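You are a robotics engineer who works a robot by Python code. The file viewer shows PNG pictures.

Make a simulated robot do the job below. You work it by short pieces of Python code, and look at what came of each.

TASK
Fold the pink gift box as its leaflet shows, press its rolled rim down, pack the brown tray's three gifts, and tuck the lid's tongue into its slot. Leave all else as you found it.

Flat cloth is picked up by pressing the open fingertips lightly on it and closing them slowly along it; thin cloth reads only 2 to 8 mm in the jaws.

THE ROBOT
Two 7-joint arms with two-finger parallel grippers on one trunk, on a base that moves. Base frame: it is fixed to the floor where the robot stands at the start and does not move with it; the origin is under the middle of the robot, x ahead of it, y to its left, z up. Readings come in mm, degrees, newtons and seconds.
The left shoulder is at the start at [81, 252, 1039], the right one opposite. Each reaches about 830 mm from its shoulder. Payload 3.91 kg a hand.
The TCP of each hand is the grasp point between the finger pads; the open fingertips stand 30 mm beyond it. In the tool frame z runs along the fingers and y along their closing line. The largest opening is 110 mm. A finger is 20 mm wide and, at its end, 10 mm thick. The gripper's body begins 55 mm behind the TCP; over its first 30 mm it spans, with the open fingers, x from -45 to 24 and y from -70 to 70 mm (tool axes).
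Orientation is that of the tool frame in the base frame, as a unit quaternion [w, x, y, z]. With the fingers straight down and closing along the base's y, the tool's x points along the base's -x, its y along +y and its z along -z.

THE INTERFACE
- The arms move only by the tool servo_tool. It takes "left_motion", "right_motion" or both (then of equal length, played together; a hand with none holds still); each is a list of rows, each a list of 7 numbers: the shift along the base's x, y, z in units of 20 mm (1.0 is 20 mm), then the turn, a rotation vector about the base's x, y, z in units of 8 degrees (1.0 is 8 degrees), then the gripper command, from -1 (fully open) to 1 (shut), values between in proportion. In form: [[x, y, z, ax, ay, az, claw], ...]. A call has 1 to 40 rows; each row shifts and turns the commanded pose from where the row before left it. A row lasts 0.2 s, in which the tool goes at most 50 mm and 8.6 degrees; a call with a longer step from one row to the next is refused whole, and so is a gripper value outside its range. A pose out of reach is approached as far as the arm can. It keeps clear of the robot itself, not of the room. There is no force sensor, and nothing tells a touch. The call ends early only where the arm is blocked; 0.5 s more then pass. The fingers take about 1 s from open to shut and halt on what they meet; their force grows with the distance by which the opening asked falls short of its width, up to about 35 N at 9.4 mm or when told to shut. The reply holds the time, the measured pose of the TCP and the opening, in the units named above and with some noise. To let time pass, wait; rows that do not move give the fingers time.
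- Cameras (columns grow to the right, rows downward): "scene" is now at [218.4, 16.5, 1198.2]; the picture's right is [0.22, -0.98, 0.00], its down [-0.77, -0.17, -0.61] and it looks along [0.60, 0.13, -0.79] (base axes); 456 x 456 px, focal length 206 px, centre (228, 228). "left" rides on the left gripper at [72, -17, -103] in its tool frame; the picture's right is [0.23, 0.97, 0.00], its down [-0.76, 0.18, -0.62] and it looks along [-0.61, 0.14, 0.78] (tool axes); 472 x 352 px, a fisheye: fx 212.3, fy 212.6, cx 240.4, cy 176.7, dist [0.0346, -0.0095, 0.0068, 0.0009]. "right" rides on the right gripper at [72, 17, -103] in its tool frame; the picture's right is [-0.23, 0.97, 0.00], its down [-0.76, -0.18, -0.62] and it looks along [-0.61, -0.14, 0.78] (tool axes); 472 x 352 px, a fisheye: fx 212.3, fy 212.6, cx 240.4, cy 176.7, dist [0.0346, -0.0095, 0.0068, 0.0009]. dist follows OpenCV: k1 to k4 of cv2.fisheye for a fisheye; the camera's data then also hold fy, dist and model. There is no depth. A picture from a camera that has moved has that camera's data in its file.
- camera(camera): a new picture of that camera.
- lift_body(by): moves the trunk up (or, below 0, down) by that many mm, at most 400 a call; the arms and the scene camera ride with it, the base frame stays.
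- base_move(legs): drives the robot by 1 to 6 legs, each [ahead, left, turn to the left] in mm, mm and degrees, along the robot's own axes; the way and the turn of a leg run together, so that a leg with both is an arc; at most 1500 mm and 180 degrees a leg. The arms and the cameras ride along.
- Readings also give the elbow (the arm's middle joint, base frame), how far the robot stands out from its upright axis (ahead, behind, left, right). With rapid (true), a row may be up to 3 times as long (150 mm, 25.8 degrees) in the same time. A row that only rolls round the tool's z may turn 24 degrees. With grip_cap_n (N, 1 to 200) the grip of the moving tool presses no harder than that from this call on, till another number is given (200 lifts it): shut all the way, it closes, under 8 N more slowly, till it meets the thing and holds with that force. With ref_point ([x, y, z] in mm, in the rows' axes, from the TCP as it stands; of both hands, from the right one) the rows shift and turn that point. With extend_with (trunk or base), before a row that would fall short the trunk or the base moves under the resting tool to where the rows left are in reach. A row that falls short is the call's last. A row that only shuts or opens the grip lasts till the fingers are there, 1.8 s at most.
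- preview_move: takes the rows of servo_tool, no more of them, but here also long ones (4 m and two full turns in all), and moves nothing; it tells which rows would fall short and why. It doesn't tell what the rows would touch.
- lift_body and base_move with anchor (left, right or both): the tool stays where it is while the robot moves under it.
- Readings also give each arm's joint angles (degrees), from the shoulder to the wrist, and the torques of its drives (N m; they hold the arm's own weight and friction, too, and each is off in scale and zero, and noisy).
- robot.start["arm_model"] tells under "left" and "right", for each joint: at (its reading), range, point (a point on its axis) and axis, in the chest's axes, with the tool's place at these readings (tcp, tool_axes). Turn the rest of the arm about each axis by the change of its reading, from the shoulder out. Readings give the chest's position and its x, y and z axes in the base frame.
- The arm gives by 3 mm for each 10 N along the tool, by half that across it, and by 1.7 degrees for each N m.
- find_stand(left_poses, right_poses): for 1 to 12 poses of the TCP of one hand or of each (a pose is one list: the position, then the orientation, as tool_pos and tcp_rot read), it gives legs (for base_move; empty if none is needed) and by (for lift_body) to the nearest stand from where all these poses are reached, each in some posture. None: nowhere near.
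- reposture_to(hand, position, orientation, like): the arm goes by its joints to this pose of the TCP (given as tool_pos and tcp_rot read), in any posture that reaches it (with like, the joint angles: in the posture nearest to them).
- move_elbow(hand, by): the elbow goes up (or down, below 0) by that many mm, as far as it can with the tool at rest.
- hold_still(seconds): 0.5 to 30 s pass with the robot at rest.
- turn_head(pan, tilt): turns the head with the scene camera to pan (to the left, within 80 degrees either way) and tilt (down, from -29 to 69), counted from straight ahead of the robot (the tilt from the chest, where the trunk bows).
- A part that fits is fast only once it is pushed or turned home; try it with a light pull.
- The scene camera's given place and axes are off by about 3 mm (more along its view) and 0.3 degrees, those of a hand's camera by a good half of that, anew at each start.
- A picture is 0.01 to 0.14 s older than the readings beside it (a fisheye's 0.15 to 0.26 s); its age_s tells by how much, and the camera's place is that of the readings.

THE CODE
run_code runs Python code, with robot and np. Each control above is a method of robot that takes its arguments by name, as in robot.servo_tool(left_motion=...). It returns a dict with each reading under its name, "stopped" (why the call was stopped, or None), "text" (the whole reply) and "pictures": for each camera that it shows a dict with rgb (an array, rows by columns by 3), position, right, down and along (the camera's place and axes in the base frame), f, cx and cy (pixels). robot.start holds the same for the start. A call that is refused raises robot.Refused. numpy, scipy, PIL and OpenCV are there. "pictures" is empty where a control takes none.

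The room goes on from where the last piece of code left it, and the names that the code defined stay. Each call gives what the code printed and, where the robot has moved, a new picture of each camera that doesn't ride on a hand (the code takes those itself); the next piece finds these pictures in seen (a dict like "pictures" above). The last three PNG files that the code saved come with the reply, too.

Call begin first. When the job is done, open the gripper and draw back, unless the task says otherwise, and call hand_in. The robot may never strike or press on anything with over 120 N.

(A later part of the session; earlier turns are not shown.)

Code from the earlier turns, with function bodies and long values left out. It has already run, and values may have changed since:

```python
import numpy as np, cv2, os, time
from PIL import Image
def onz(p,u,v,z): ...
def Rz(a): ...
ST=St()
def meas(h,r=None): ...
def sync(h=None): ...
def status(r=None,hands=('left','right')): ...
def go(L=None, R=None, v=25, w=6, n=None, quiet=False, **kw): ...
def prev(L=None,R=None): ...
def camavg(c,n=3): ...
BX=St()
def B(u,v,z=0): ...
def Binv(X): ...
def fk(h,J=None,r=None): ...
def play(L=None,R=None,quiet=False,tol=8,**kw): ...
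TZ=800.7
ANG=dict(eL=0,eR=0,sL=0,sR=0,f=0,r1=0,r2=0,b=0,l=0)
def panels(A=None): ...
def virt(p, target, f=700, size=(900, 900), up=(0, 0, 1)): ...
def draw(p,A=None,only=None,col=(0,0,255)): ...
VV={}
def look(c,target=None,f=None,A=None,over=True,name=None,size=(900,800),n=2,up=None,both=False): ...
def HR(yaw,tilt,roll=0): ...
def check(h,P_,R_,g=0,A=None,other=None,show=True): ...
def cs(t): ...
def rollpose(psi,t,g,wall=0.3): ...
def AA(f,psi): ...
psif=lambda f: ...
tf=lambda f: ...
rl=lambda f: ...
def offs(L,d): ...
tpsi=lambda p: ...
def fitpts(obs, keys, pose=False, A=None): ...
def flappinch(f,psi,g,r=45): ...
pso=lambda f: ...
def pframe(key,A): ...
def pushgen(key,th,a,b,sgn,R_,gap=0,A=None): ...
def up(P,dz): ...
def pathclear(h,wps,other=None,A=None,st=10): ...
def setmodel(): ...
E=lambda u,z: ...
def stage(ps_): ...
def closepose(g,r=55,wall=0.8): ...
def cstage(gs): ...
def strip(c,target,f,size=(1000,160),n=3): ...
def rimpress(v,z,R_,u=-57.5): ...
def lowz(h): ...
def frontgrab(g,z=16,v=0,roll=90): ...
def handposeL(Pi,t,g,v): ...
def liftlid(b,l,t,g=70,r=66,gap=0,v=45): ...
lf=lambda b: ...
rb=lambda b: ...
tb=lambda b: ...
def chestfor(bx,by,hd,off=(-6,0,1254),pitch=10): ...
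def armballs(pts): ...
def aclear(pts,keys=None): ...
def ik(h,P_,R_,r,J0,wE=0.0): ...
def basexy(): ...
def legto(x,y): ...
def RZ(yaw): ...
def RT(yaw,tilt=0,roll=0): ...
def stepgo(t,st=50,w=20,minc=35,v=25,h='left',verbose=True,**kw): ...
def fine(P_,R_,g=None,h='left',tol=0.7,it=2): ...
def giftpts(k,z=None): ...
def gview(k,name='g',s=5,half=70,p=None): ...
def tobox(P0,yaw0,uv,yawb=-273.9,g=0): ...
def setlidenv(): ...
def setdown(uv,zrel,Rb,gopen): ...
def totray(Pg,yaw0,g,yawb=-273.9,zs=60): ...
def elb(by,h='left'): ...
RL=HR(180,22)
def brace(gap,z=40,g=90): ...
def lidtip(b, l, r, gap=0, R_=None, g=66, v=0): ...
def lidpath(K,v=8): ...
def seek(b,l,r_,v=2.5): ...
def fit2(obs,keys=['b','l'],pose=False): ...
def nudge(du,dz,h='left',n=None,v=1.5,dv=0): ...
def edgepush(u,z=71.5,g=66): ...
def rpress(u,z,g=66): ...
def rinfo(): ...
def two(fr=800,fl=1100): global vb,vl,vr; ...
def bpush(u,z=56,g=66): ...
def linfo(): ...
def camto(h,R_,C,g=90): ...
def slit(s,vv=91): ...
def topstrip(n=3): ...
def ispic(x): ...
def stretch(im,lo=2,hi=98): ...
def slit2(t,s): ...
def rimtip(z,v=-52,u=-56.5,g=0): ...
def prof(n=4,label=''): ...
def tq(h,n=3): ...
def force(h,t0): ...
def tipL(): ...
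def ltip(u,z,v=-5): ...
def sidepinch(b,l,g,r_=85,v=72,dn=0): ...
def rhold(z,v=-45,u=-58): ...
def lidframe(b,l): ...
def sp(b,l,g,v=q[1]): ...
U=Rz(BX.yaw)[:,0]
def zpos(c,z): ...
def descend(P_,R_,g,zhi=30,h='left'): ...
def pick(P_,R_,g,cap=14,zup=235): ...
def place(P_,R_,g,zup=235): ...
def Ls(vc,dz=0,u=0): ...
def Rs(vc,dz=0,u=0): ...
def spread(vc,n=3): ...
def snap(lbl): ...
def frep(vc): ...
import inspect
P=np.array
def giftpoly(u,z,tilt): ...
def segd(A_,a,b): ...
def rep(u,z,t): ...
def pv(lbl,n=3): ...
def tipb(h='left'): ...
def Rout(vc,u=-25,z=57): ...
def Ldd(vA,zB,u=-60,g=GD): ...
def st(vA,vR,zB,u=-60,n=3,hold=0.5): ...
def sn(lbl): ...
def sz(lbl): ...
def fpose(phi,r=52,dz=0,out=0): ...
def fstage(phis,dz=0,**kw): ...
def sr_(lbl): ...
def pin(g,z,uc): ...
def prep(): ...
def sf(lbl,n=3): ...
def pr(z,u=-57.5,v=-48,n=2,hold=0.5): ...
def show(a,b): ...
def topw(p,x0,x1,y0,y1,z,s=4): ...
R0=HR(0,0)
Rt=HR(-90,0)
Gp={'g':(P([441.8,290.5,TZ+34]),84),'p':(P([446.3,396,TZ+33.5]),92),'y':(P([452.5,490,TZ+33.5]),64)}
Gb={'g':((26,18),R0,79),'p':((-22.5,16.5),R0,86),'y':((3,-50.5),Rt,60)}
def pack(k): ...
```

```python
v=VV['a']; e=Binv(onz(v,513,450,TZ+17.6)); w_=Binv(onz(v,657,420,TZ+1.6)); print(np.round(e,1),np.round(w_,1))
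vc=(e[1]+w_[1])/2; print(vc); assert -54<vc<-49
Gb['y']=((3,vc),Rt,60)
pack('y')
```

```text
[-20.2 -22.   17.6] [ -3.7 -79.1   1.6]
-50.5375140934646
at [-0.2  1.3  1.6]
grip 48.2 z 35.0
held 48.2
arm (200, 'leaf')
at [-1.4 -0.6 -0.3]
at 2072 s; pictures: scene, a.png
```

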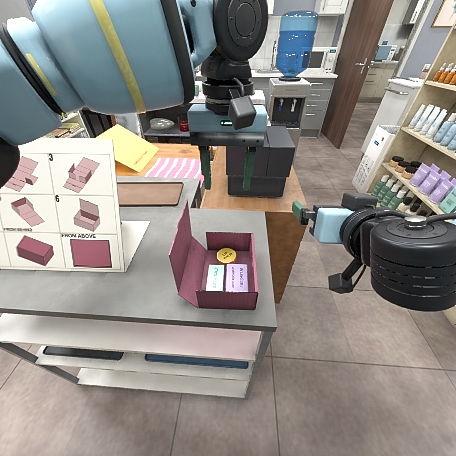

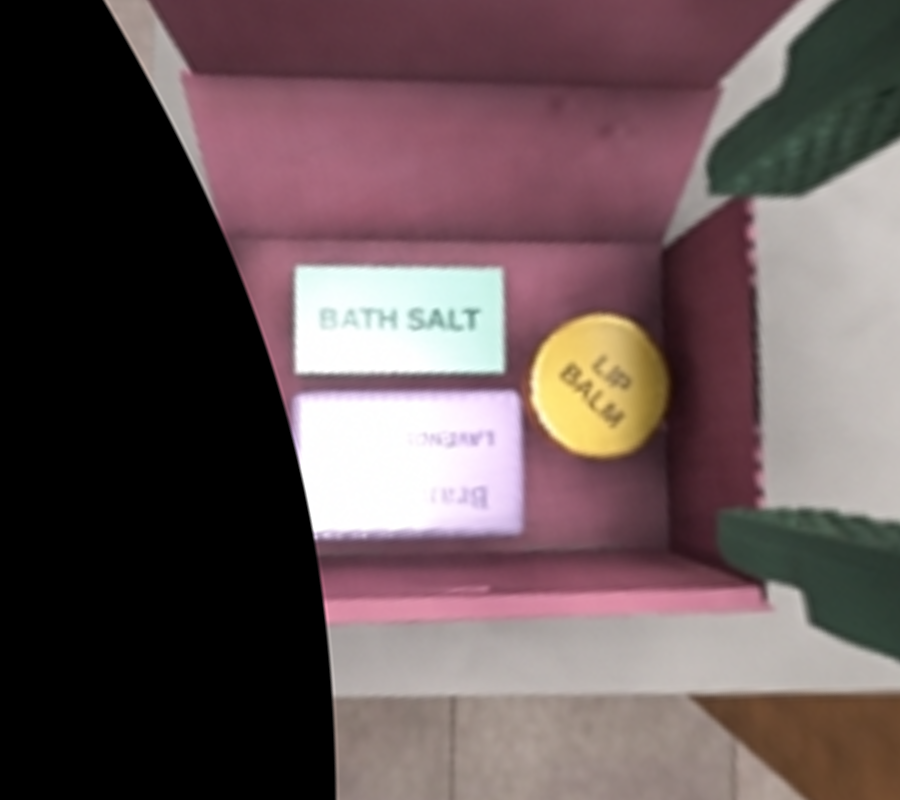

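```python
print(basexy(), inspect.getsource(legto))
r=robot.base_move(legs=[legto(-100,98)]); ST.last=r; sync(); print(r['stopped'],basexy()); status()
RH5=HR(270,50)
hold=lambda z,u=-67,v=66: rimpress(v,z,RH5,u=u)
for b,l,r_ in[(58,33,75),(80,35,75),(90,45,75),(90,70,75),(90,87,70),(85,97,70),(90,91.6,70)]:
    t=lidtip(b,l,r_); print(b,l,np.round(Binv(t[0]+30*RL[:,2]),1),end=' '); check('left',t[0],t[1],t[2],A={'b':b,'l':l},other=hold(69))
for A_ in(dict(b=90,l=70),dict(b=90,l=80),dict(b=90,l=87)): check('right',*hold(69),A=A_)
print('cam',np.round(Binv(hold(69)[0]+RH5@[72,17,-103])))
wr=[(B(-110,60,170),RH5,0),hold(110),hold(80)]
wl=[(zpos(B(100,0),280),HR(225,5),66),(B(160,0,250),RL,66),lidtip(58,33.5,75,gap=20),lidtip(58,33.5,75,gap=6)]
pathclear('right',wr); pathclear('left',wl); prev(R=wr+[hold(60)]); prev(L=wl+[lidtip(90,45,75),lidtip(90,92,75)])
```

```text
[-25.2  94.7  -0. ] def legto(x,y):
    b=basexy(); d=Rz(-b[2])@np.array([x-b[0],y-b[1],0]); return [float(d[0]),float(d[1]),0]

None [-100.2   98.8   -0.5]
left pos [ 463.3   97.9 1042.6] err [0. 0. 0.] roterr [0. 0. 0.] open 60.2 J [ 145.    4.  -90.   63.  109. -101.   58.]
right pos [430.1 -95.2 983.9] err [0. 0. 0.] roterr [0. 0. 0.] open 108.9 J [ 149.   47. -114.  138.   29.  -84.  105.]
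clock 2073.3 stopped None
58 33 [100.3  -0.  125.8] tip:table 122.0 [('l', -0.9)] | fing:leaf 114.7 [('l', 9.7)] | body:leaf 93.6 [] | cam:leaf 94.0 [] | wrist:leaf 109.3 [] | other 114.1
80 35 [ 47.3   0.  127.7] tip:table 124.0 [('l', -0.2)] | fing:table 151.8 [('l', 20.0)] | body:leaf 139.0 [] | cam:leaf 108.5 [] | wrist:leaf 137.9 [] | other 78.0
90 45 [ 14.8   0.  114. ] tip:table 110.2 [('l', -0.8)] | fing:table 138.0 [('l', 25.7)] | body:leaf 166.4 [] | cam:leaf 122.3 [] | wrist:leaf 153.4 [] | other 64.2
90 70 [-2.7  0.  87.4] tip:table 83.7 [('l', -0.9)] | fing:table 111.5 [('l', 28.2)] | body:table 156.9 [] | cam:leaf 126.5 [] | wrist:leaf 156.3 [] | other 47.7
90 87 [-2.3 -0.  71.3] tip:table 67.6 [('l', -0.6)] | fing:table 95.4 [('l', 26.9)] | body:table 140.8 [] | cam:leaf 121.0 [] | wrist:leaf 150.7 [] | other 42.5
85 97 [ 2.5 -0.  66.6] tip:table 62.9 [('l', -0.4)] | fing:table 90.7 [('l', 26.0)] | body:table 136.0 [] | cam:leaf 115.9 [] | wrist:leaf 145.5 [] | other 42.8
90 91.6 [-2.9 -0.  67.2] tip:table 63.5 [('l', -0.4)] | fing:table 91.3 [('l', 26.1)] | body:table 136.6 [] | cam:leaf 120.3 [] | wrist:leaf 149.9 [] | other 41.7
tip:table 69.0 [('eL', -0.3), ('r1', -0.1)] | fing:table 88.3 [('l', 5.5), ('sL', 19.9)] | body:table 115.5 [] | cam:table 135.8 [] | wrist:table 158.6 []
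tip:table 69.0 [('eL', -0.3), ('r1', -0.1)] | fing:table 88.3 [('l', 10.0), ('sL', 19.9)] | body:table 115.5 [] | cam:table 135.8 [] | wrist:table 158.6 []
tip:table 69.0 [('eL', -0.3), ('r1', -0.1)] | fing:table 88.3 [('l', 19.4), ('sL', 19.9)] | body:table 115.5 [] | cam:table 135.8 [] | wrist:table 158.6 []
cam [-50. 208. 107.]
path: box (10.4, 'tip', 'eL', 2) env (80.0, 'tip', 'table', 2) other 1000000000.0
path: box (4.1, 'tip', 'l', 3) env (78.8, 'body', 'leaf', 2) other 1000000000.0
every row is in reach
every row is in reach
at 2073 s; pictures: scene
```

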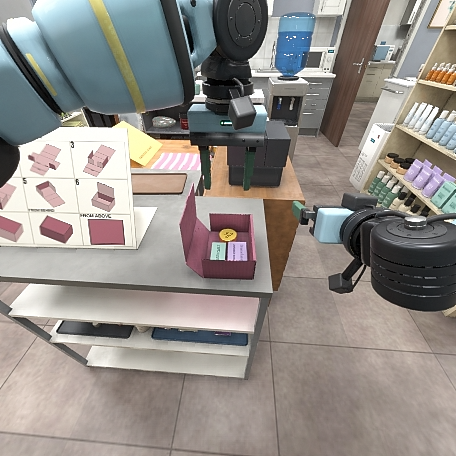

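```python
for f_ in(panels,lidframe):
    s=inspect.getsource(f_).replace('64.5','63.2'); 
    if f_ is panels: PANSRC=s
    exec(s,globals())
for w in wl[:2]: stepgo(w,st=70,w=25,verbose=False)
print(aclear(fk('left')[0]))
for w in wr[:2]: stepgo(w,h='right',st=60,w=25,verbose=False)
go(R=hold(84),v=10); print(aclear(fk('right')[0]))
robot.hold_still(seconds=0.7)
vr=look('right',B(0,20,55),f=800,over=True,name='a',n=4,size=(1100,800))
vl=look('left',B(40,0,90),f=800,over=True,name='b',n=4,size=(1000,800))
vs=look('scene',B(10,0,50),f=1600,over=True,name='c',n=4)
```

```text
(157, 'leaf')
right pos [403.8  29.5 910.1] err [ 0.6 -1.4 -1.5] roterr [ 0.   0.  -0.3] open 0.0 J [ 142.   22. -109.  127.   49.  -88.  113.]
clock 2084.3 stopped None
(198, 'table')
at 2085 s; pictures: scene, a.png, b.png, c.png
```

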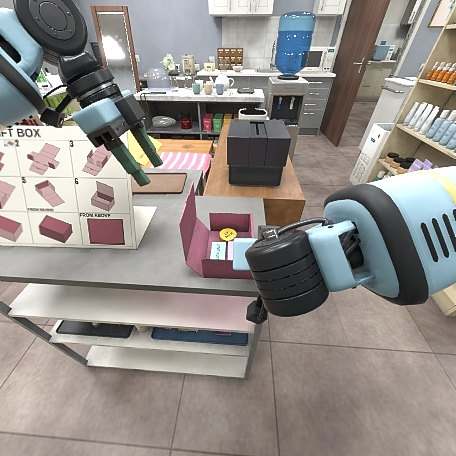

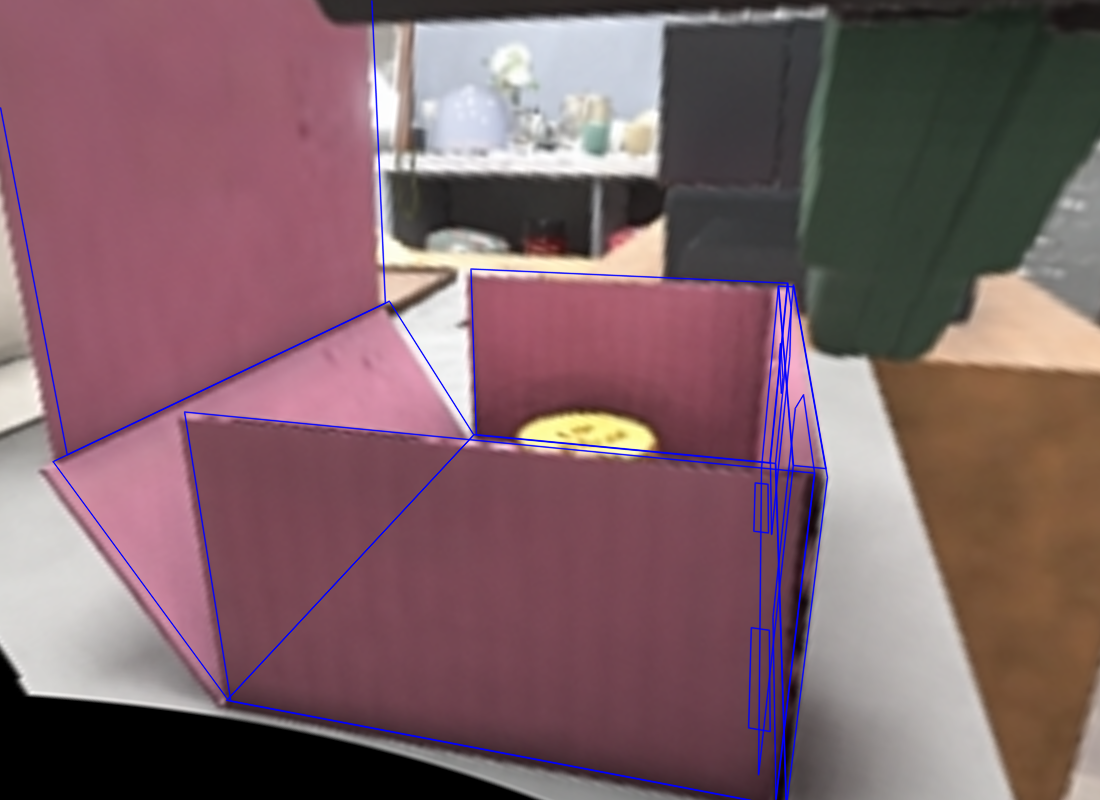

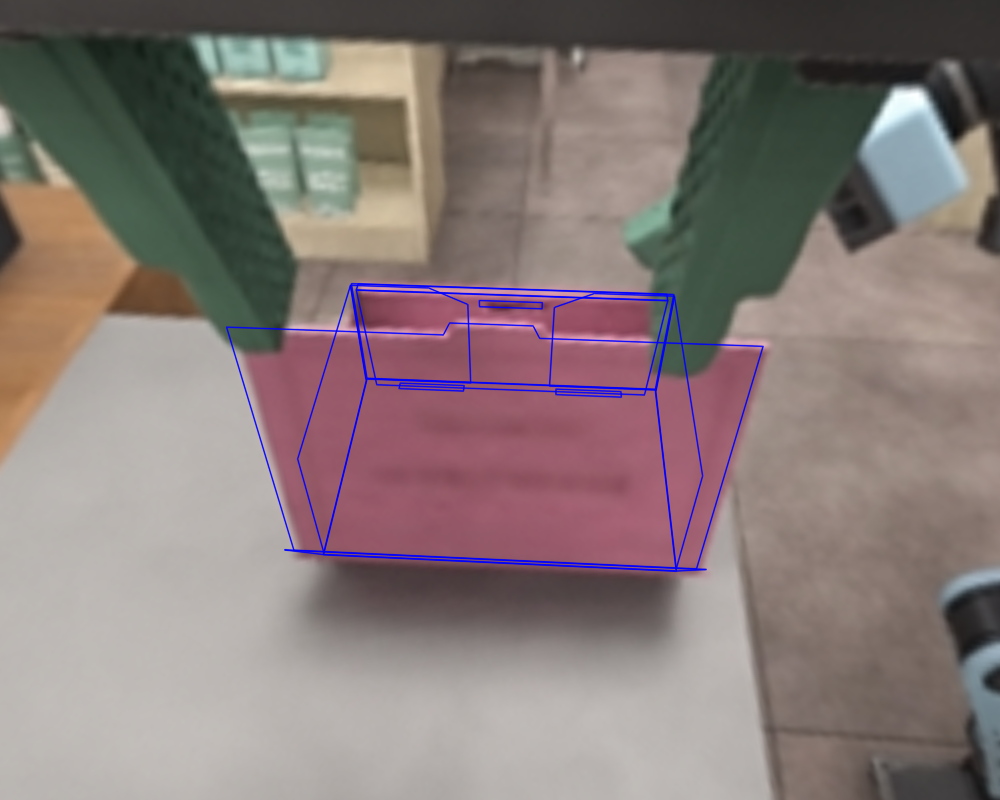

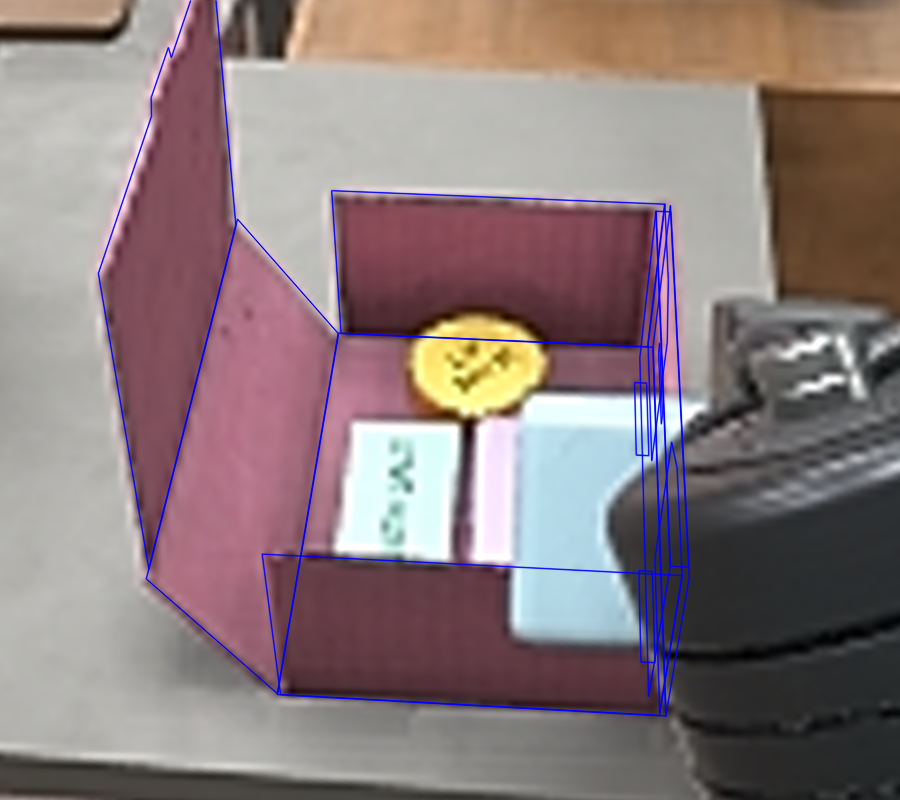

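```python
Rb=Rz(BX.yaw)
for A_ in(dict(b=90,l=65),dict(b=90,l=70),dict(b=90,l=75),dict(b=90,l=80)): check('right',*hold(69,-64,70),A=A_)
go(R=hold(76,-64,70),v=5,quiet=True); robot.hold_still(seconds=0.5)
oR=hold(76,-64,70)[0]-meas('right')[0]; TR=tq('right',5); print(oR)
def rh(z,u=-64,n=2):
    t=hold(z,u,70); go(R=(t[0]+oR,t[1],0),n=n,quiet=True,tol=15); robot.hold_still(seconds=0.5)
    e=Rb.T@(meas('right')[0]-t[0]); print('hold',z,'u',round(u+e[0],1),'z',round(z+e[2],1),'F',np.round(Rb.T@force('right',TR)[:3],1))
rh(71); rh(67); rh(63)
go(L=wl[2],v=18,quiet=True); go(L=wl[3],v=6,quiet=True); robot.hold_still(seconds=0.6)
EL=wl[3][0]-meas('left')[0]; print(EL,aclear(fk('left')[0])); TL=tq('left',5)
vr=look('right',B(-10,20,60),f=800,over=True,name='a',n=4,size=(1100,700))
```

```text
tip:table 69.0 [('eL', -0.6), ('r1', -0.1)] | fing:table 88.3 [('l', 9.2), ('sL', 21.6)] | body:table 116.5 [] | cam:table 138.9 [] | wrist:table 160.6 []
tip:table 69.0 [('eL', -0.6), ('r1', -0.1)] | fing:table 88.3 [('l', 3.4), ('sL', 21.6)] | body:table 116.5 [] | cam:table 138.9 [] | wrist:table 160.6 []
tip:table 69.0 [('eL', -0.6), ('r1', -0.1)] | fing:table 88.3 [('l', 7.7), ('sL', 21.6)] | body:table 116.5 [] | cam:table 138.9 [] | wrist:table 160.6 []
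tip:table 69.0 [('eL', -0.6), ('r1', -0.1)] | fing:table 88.3 [('l', 13.7), ('sL', 21.6)] | body:table 116.5 [] | cam:table 138.9 [] | wrist:table 160.6 []
[-1.7  0.6 -1.1]
hold 71 u -63.5 z 69.6 F [-0.2  1.5  0.7]
hold 67 u -62.8 z 67.5 F [ 1.1  0.2 -5.7]
hold 63 u -62.7 z 67.0 F [  1.6  -0.2 -14.5]
[-1.4  0.8  0.3] (109, 'leaf')
at 2093 s; pictures: scene, a.png
```

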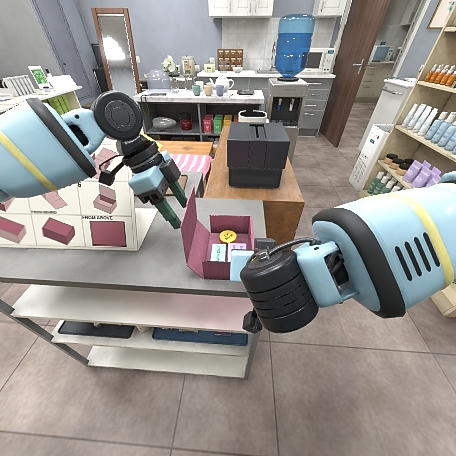

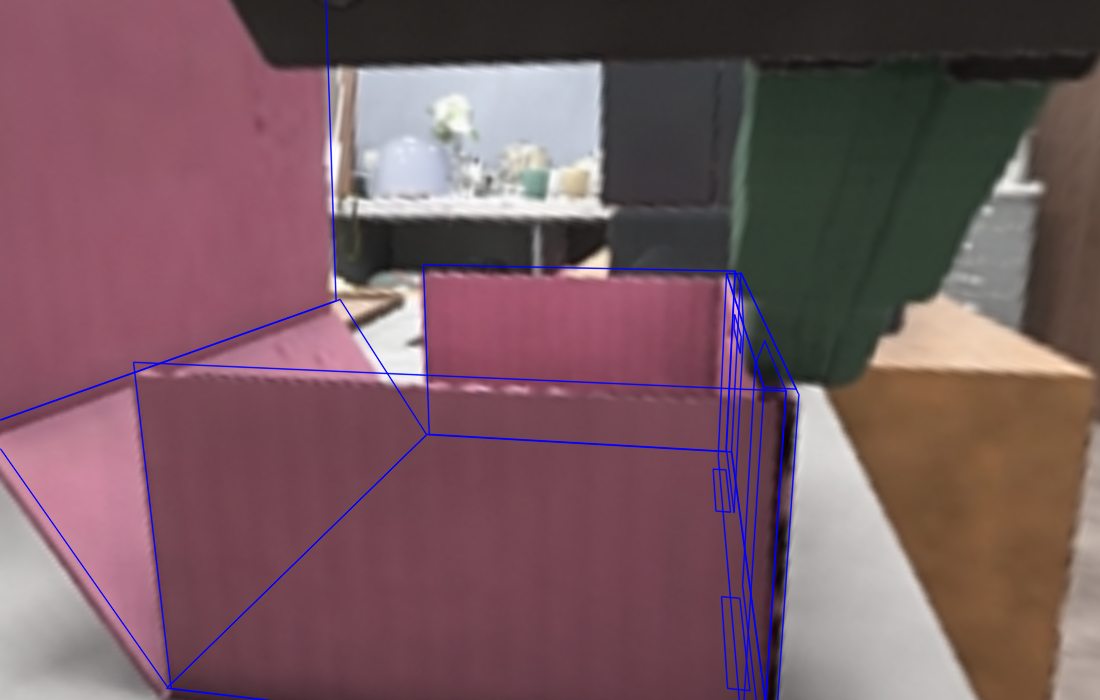

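```python
rh(73); rh(73,u=-67.5); rh(68,u=-67.5); rh(65,u=-67.5)
def linfo():
    P_,R_,g=meas('left'); c=Binv(P_+R_@[10,0,30]); F=Rb.T@force('left',TL)[:3]
    print('low corner',np.round(c,1),'F',np.round(F,1),'t',ST.last['clock']); return c
play(L=lidpath([(55,33,75),(70,36,75),(84,42,75)],v=6),quiet=True); robot.hold_still(seconds=0.5); linfo()
ANG.update(b=84,l=42)
vr=look('right',B(0,20,75),f=700,over=True,name='a',n=3,size=(1100,750))
vl=look('left',B(20,0,80),f=600,over=True,name='b',n=3,size=(900,750))
```

```text
hold 73 u -63.5 z 71.1 F [-1.   0.6  1. ]
hold 73 u -67.3 z 70.8 F [-0.8  1.3  1. ]
hold 68 u -68.5 z 66.8 F [ 1.1  1.3 -4.3]
hold 65 u -67.6 z 67.8 F [ 1.   2.  -8.9]
low corner [ 40.8  -1.7 117.1] F [-1.4  0.3  0.7] t 2101.3
at 2102 s; pictures: scene, a.png, b.png
```

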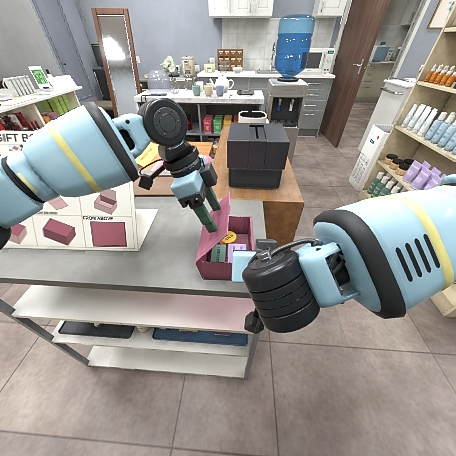

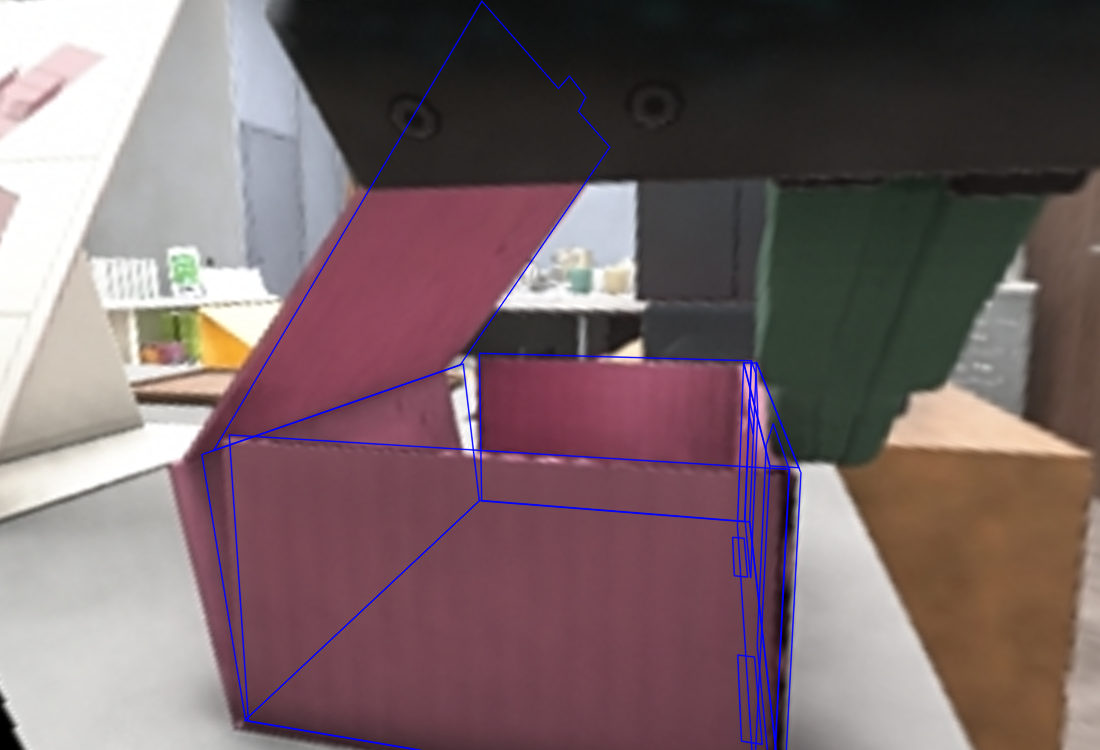

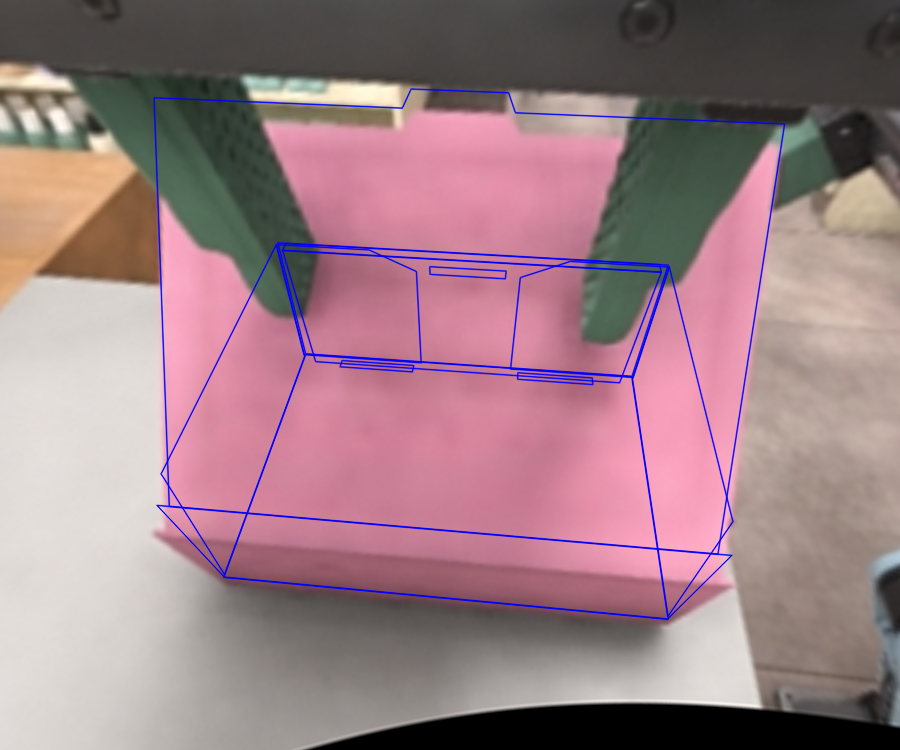

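```python
ANG.update(r1=96,r2=83.5)
fit2([(vl,(153,533),'b',2),(vl,(731,588),'b',1),(vl,(222,581),'b',3),(vl,(667,625),'b',0),(vl,(412,111),'l',4),(vl,(504,114),'l',3),(vr,(172,467),'b',1),(vr,(240,728),'b',0),(vr,(447,370),'b',2),(vr,(795,471),'f',1),(vr,(226,440),'sL',2)],pose=True)
Rb=Rz(BX.yaw)
def corner():
    P_,R_,g=meas('left'); c=Binv(P_+R_@[10,0,30])[[0,2]]; h,d,n=lidframe(ANG['b'],ANG['l']); out=np.array([d[1],-d[0]])
    print('corner',np.round(c,1),'r',round((c-h)@d,1),'height',round((c-h)@out,1)); return (c-h)@d,(c-h)@out
rc,hc=corner()
```

```text
{'b': 77.5, 'l': 50.4} [488.3  95.2  87.6] res mm [-2.6 -0.5  2.9 -1.3  0.8 -0.8  0.5 -1.7 -1.   0.1  1.6  0.6 -0.6 -3.3  0.3 -2.9 -0.5 -1.5  0.1  0.5 -0.6 -1.9]
tongue tip u,z [  0.6 154. ] b+l 127.9
corner [ 39.8 117.1] r 62.6 height 8.3
at 2102 s; pictures: none, as the robot has not moved
```

```python
play(L=lidpath([(78,53,80),(81,70,80),(83,85,80),(83.5,91,80)],v=5),quiet=True); robot.hold_still(seconds=0.5); linfo()
ANG.update(b=83.5,l=90)
def two():
    global vl,vr,vl2,vr2
    pl_=camavg('left',4); pr_=camavg('right',4)
    vl=virt(pl_,B(10,0,60),600,(900,620),(0,0,1)); vr=virt(pr_,B(0,20,65),700,(1000,620),(0,0,1))
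    vl2=virt(pl_,B(-55,0,63),2600,(900,380),(0,0,1)); vr2=virt(pr_,B(-52,10,64),2600,(1000,380),(0,0,1))
    Image.fromarray(np.hstack([draw(vl),draw(vr)])).save('a.png')
    Image.fromarray(np.hstack([vl2['rgb'],vr2['rgb']])).save('b.png')
two()
```

```text
low corner [ 4.1 -1.6 70.8] F [-0.2  0.4 -0.9] t 2104.9
at 2105 s; pictures: scene, a.png, b.png
```

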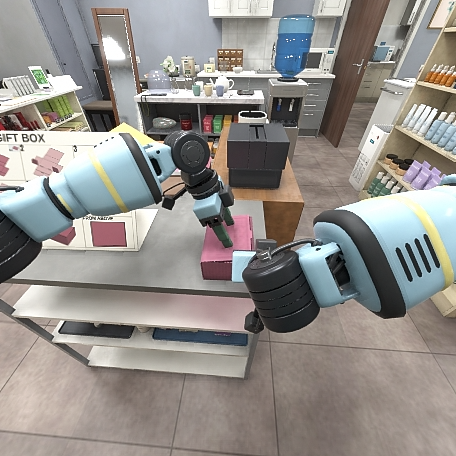

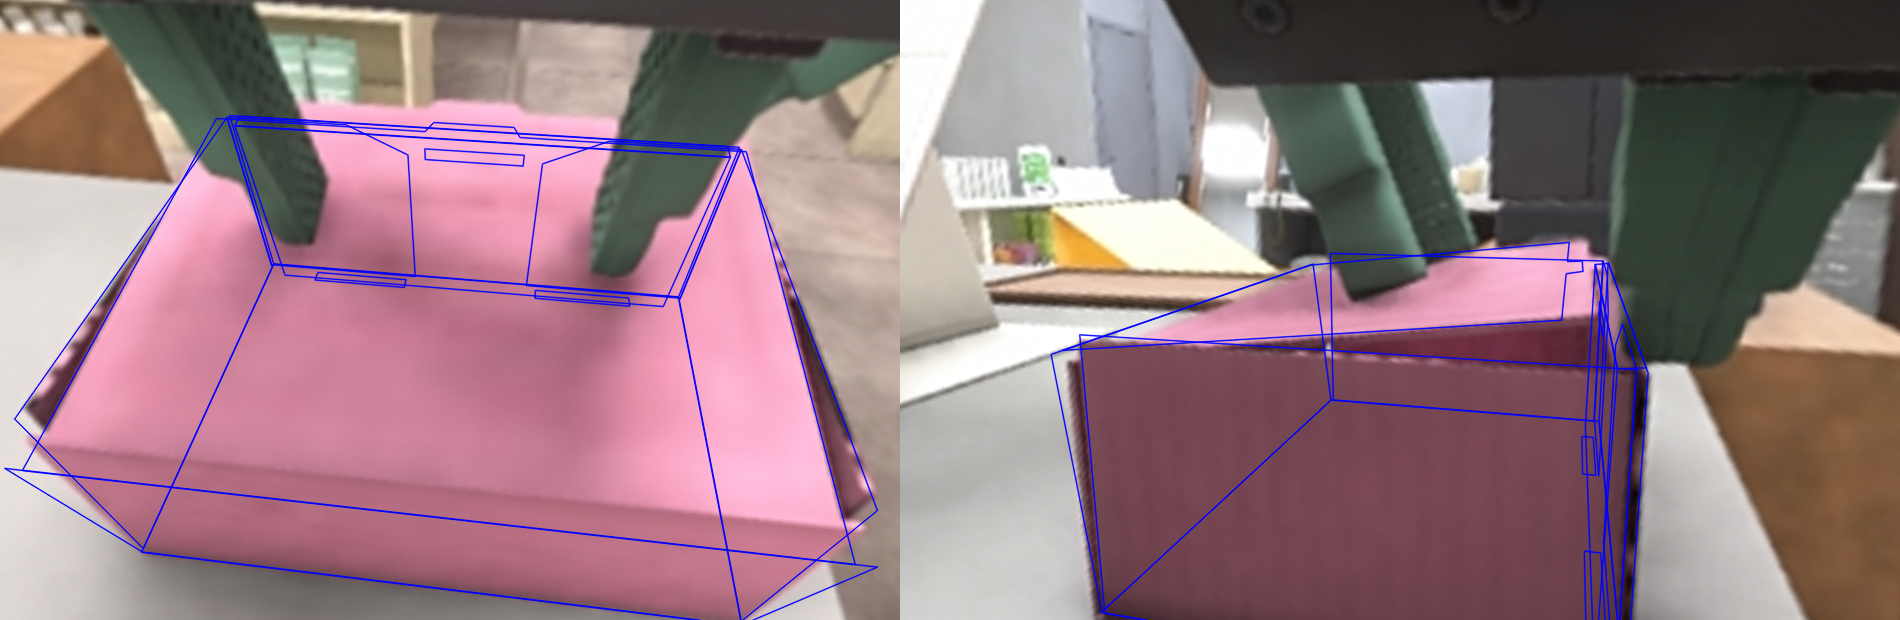

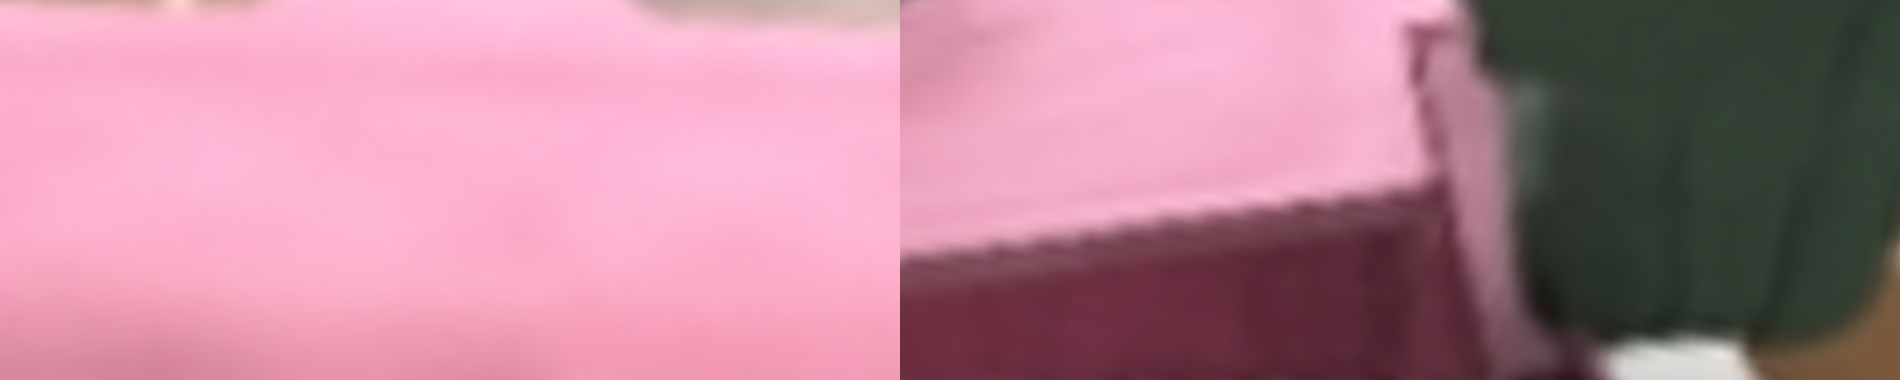

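```python
fit2([(vl,(26,441),'b',2),(vl,(863,526),'b',1),(vl,(140,551),'b',3),(vl,(437,100),'l',4),(vl,(514,103),'l',3),(vr,(170,364),'b',1),(vr,(696,317),'l',1),(vr,(199,613),'b',0)])
rc,hc=corner()
def nud(du,dz,n=3,hold=0.5,dv=0):
    go(L=(ST.cmd['left'][0]+Rb@P([du,dv,dz],float),None,None),n=n,quiet=True)
    if hold: robot.hold_still(seconds=hold)
    return linfo()
nud(6.5,-3,n=5)
ANG.update(b=85,l=91); two()
```

```text
{'b': 89.6, 'l': 83.1} [] res mm [-0.9 -1.3  0.6  0.9  0.8  0.2 -0.3  1.6  0.4  2.2  2.1 -3.4  0.5 -2.1  0.9 -0.6]
tongue tip u,z [-56.4  78.9] b+l 172.7
corner [ 4.1 70.8] r 54.8 height -0.3
low corner [11.2 -1.2 68.4] F [ 0.1  1.4 -0.5] t 2106.7
at 2107 s; pictures: scene, a.png, b.png
```

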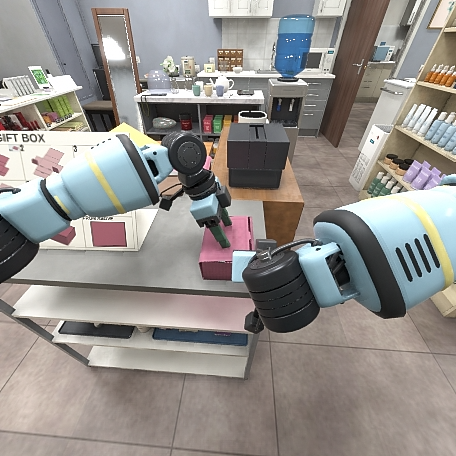

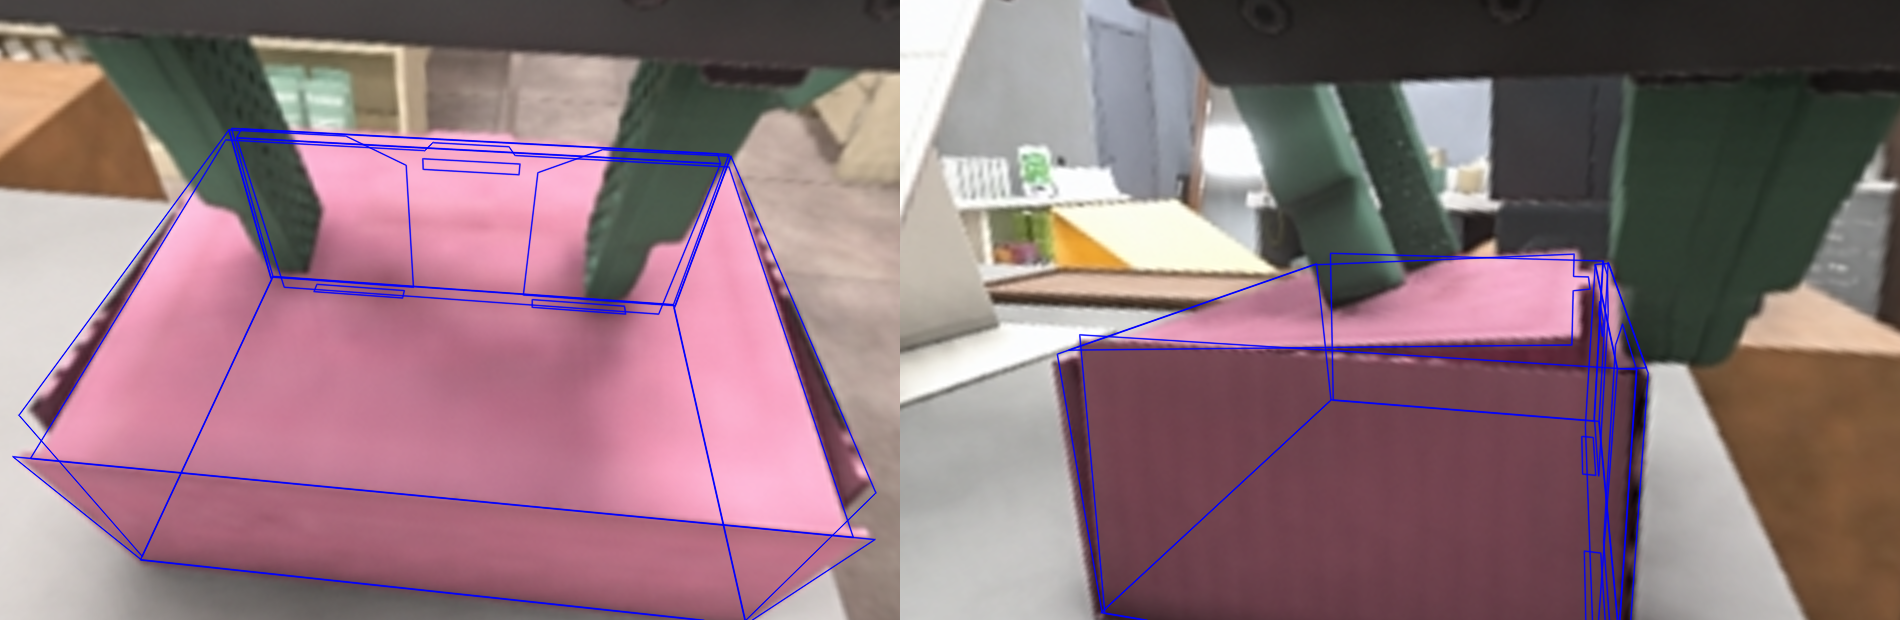

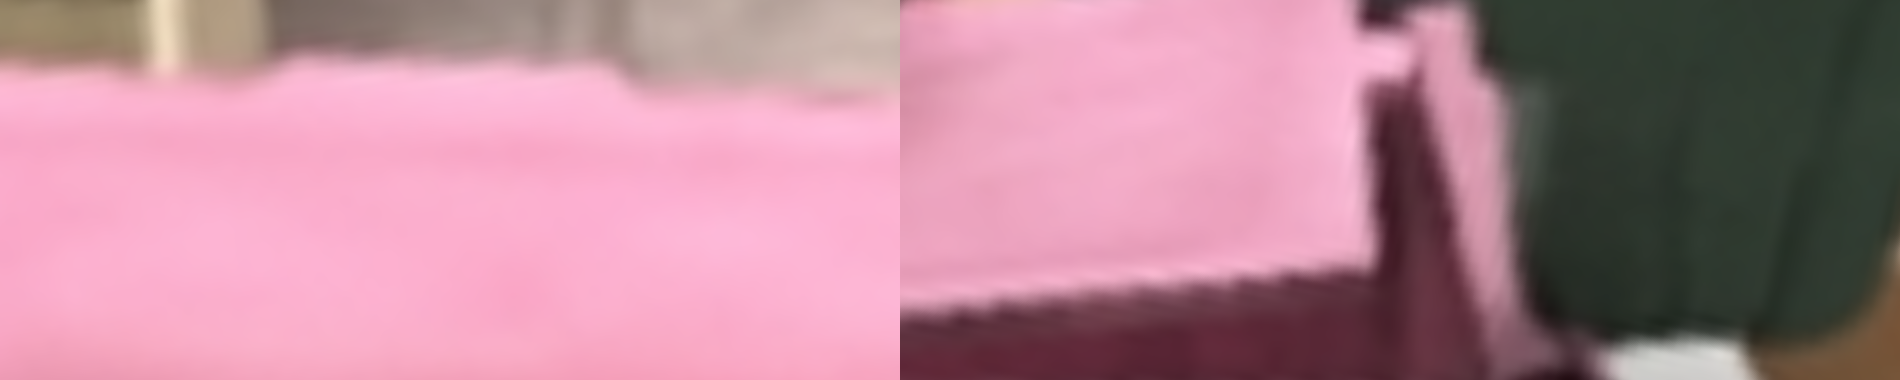

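```python
nud(0,-4.8,n=4)
ANG.update(b=85,l=95.5); two()
```

```text
low corner [12.6 -1.4 62.8] F [-0.5  0.7 -0.3] t 2108.5
at 2109 s; pictures: scene, a.png, b.png
```

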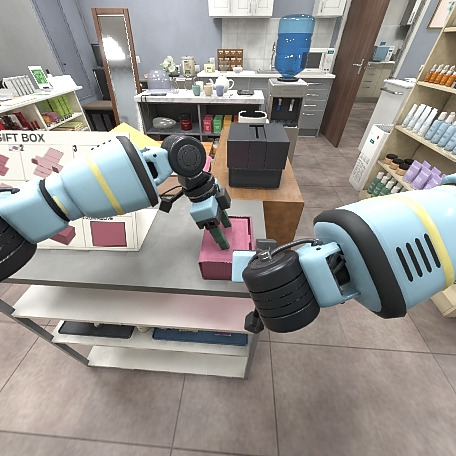

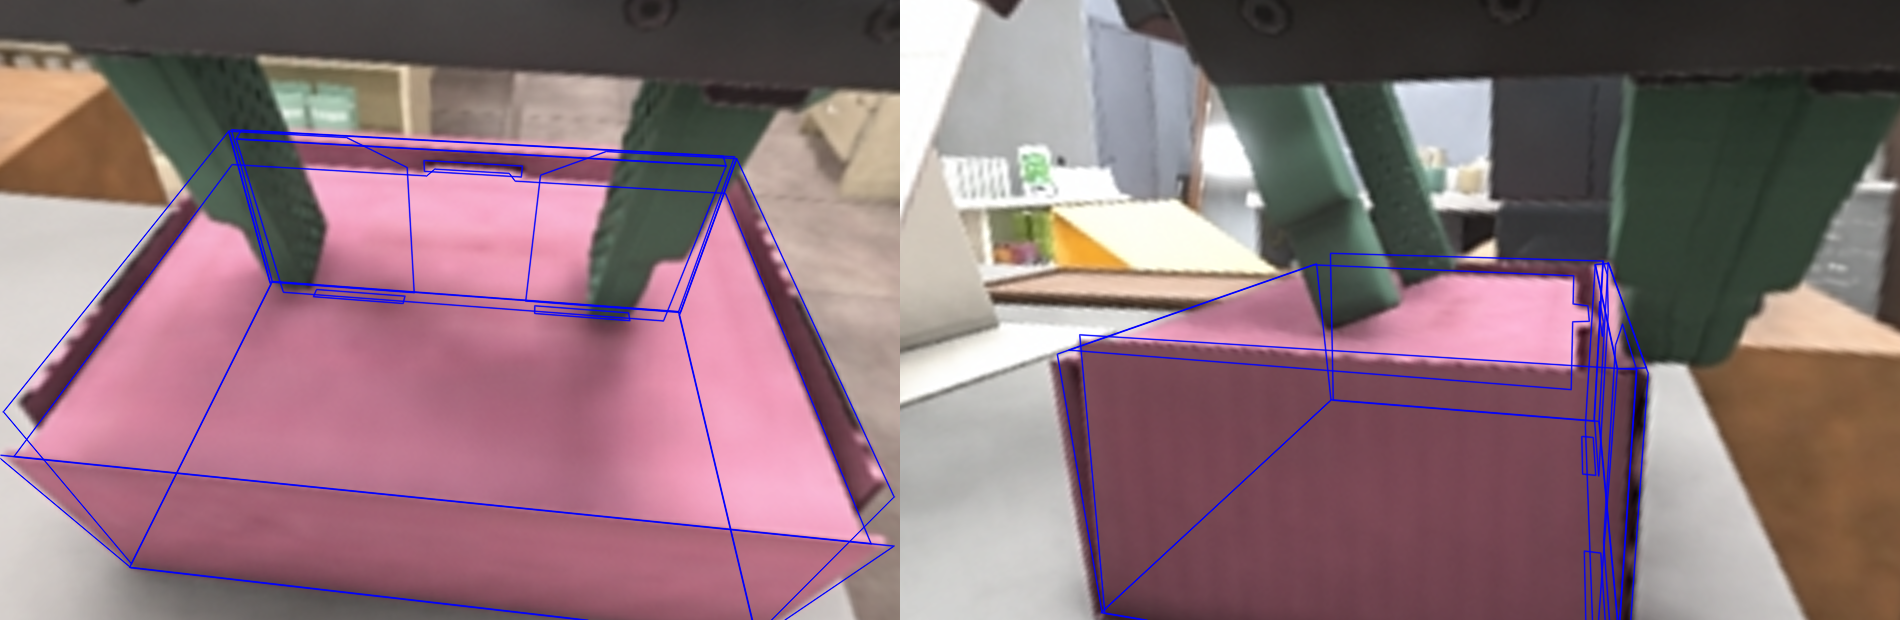

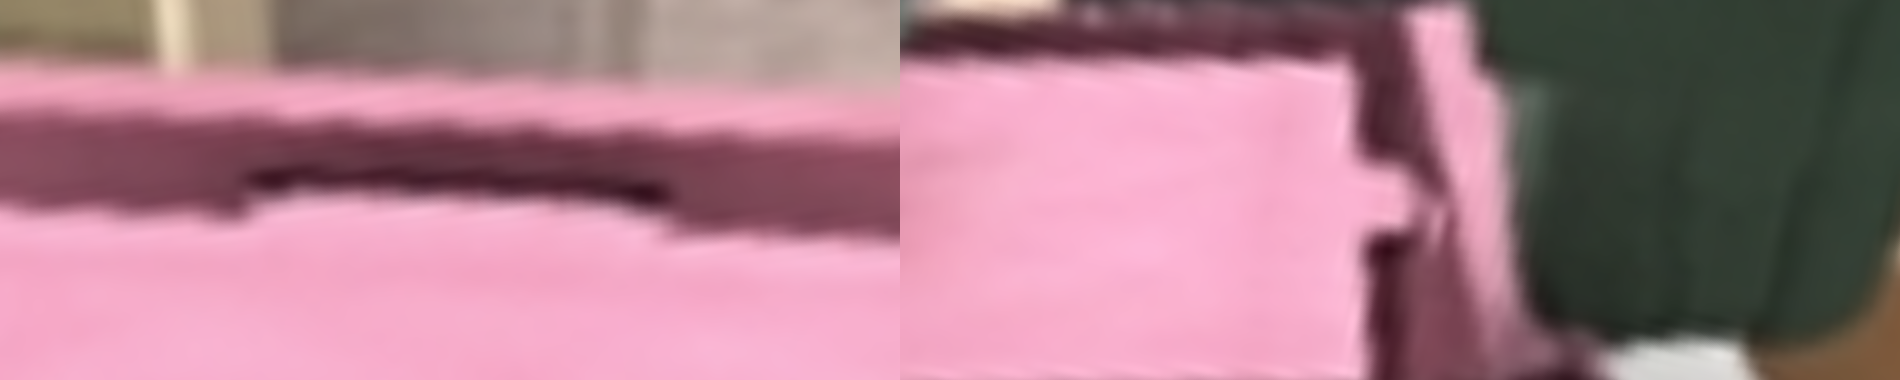

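```python
nud(-6,0,n=4,hold=0.5)
ANG.update(b=89,l=92); two()
```

```text
low corner [ 5.7 -0.5 62.2] F [-0.3  1.   1.1] t 2110.3
at 2111 s; pictures: scene, a.png, b.png
```

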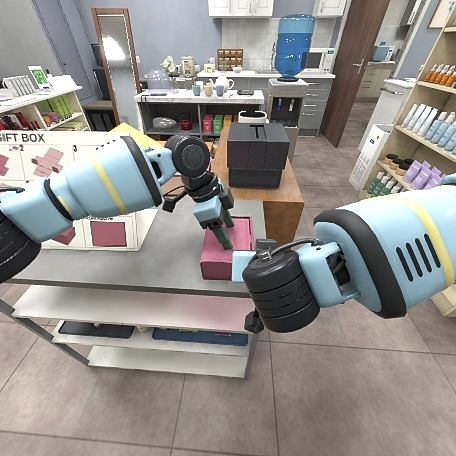

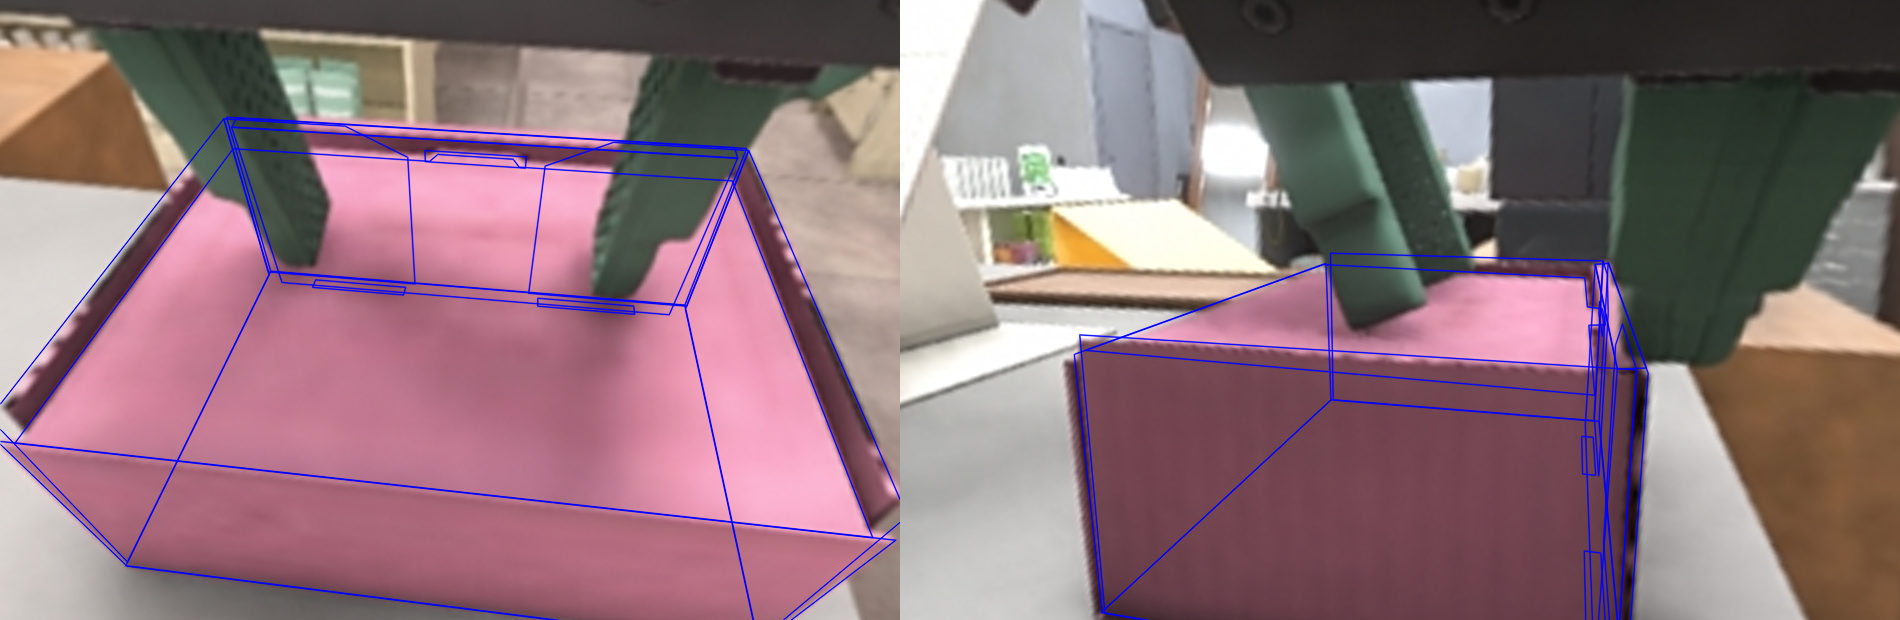

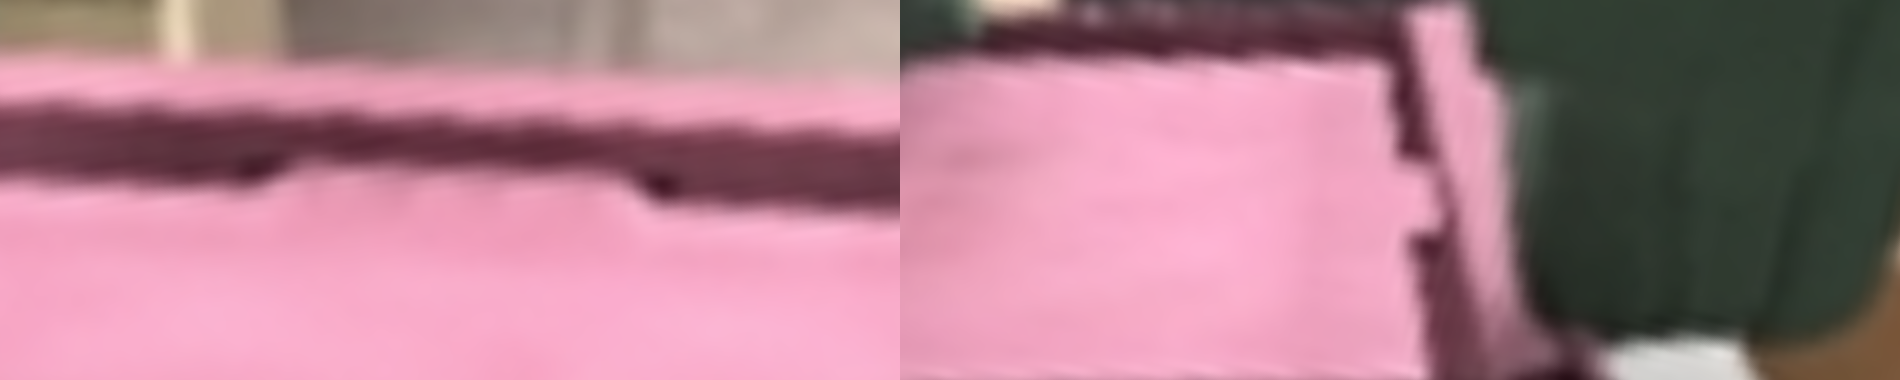

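```python
for nm,pt,z in(('lid far',(486,66),62.8),('lid v-14',(499,155),62.8),('lid v14',(508,236),62.8),('lid near',(528,375),62.8),('rim far',(506,10),68.4),('rim mid',(550,210),68.4),('rim near',(590,375),68.4)):
    print(nm,np.round(Binv(onz(vr2,pt[0],pt[1],TZ+z)),1))
pr_=camavg('right',10); pl_=camavg('left',10); print(Binv(pr_['position']),Binv(pl_['position']))
a=virt(pr_,B(-54,0,63),6000,(700,600),(0,0,1)); b=virt(pl_,B(-55,0,63),5000,(1100,600),(0,0,1))
Image.fromarray(np.hstack([a['rgb'],b['rgb']])).save('a.png')
c=virt(pr_,B(58,82,50),2000,(500,700),(0,0,1)); d=virt(pl_,B(58,-80,60),2000,(600,700),(0,0,1)); e=virt(pl_,B(58,80,60),2000,(600,700),(0,0,1))
Image.fromarray(np.hstack([c['rgb'],d['rgb'],e['rgb']])).save('b.png')
```

```text
lid far [-52.4 -64.6  62.8]
lid v-14 [-52.5 -11.8  62.8]
lid v14 [-52.3  21.6  62.8]
lid near [-52.3  60.8  62.8]
rim far [-54.7 -67.8  68.4]
rim mid [-54.6  39.4  68.4]
rim near [-54.8  81.5  68.4]
[-46.8 210.2 103.4] [111.   12.1 163.7]
at 2111 s; pictures: a.png, b.png
```

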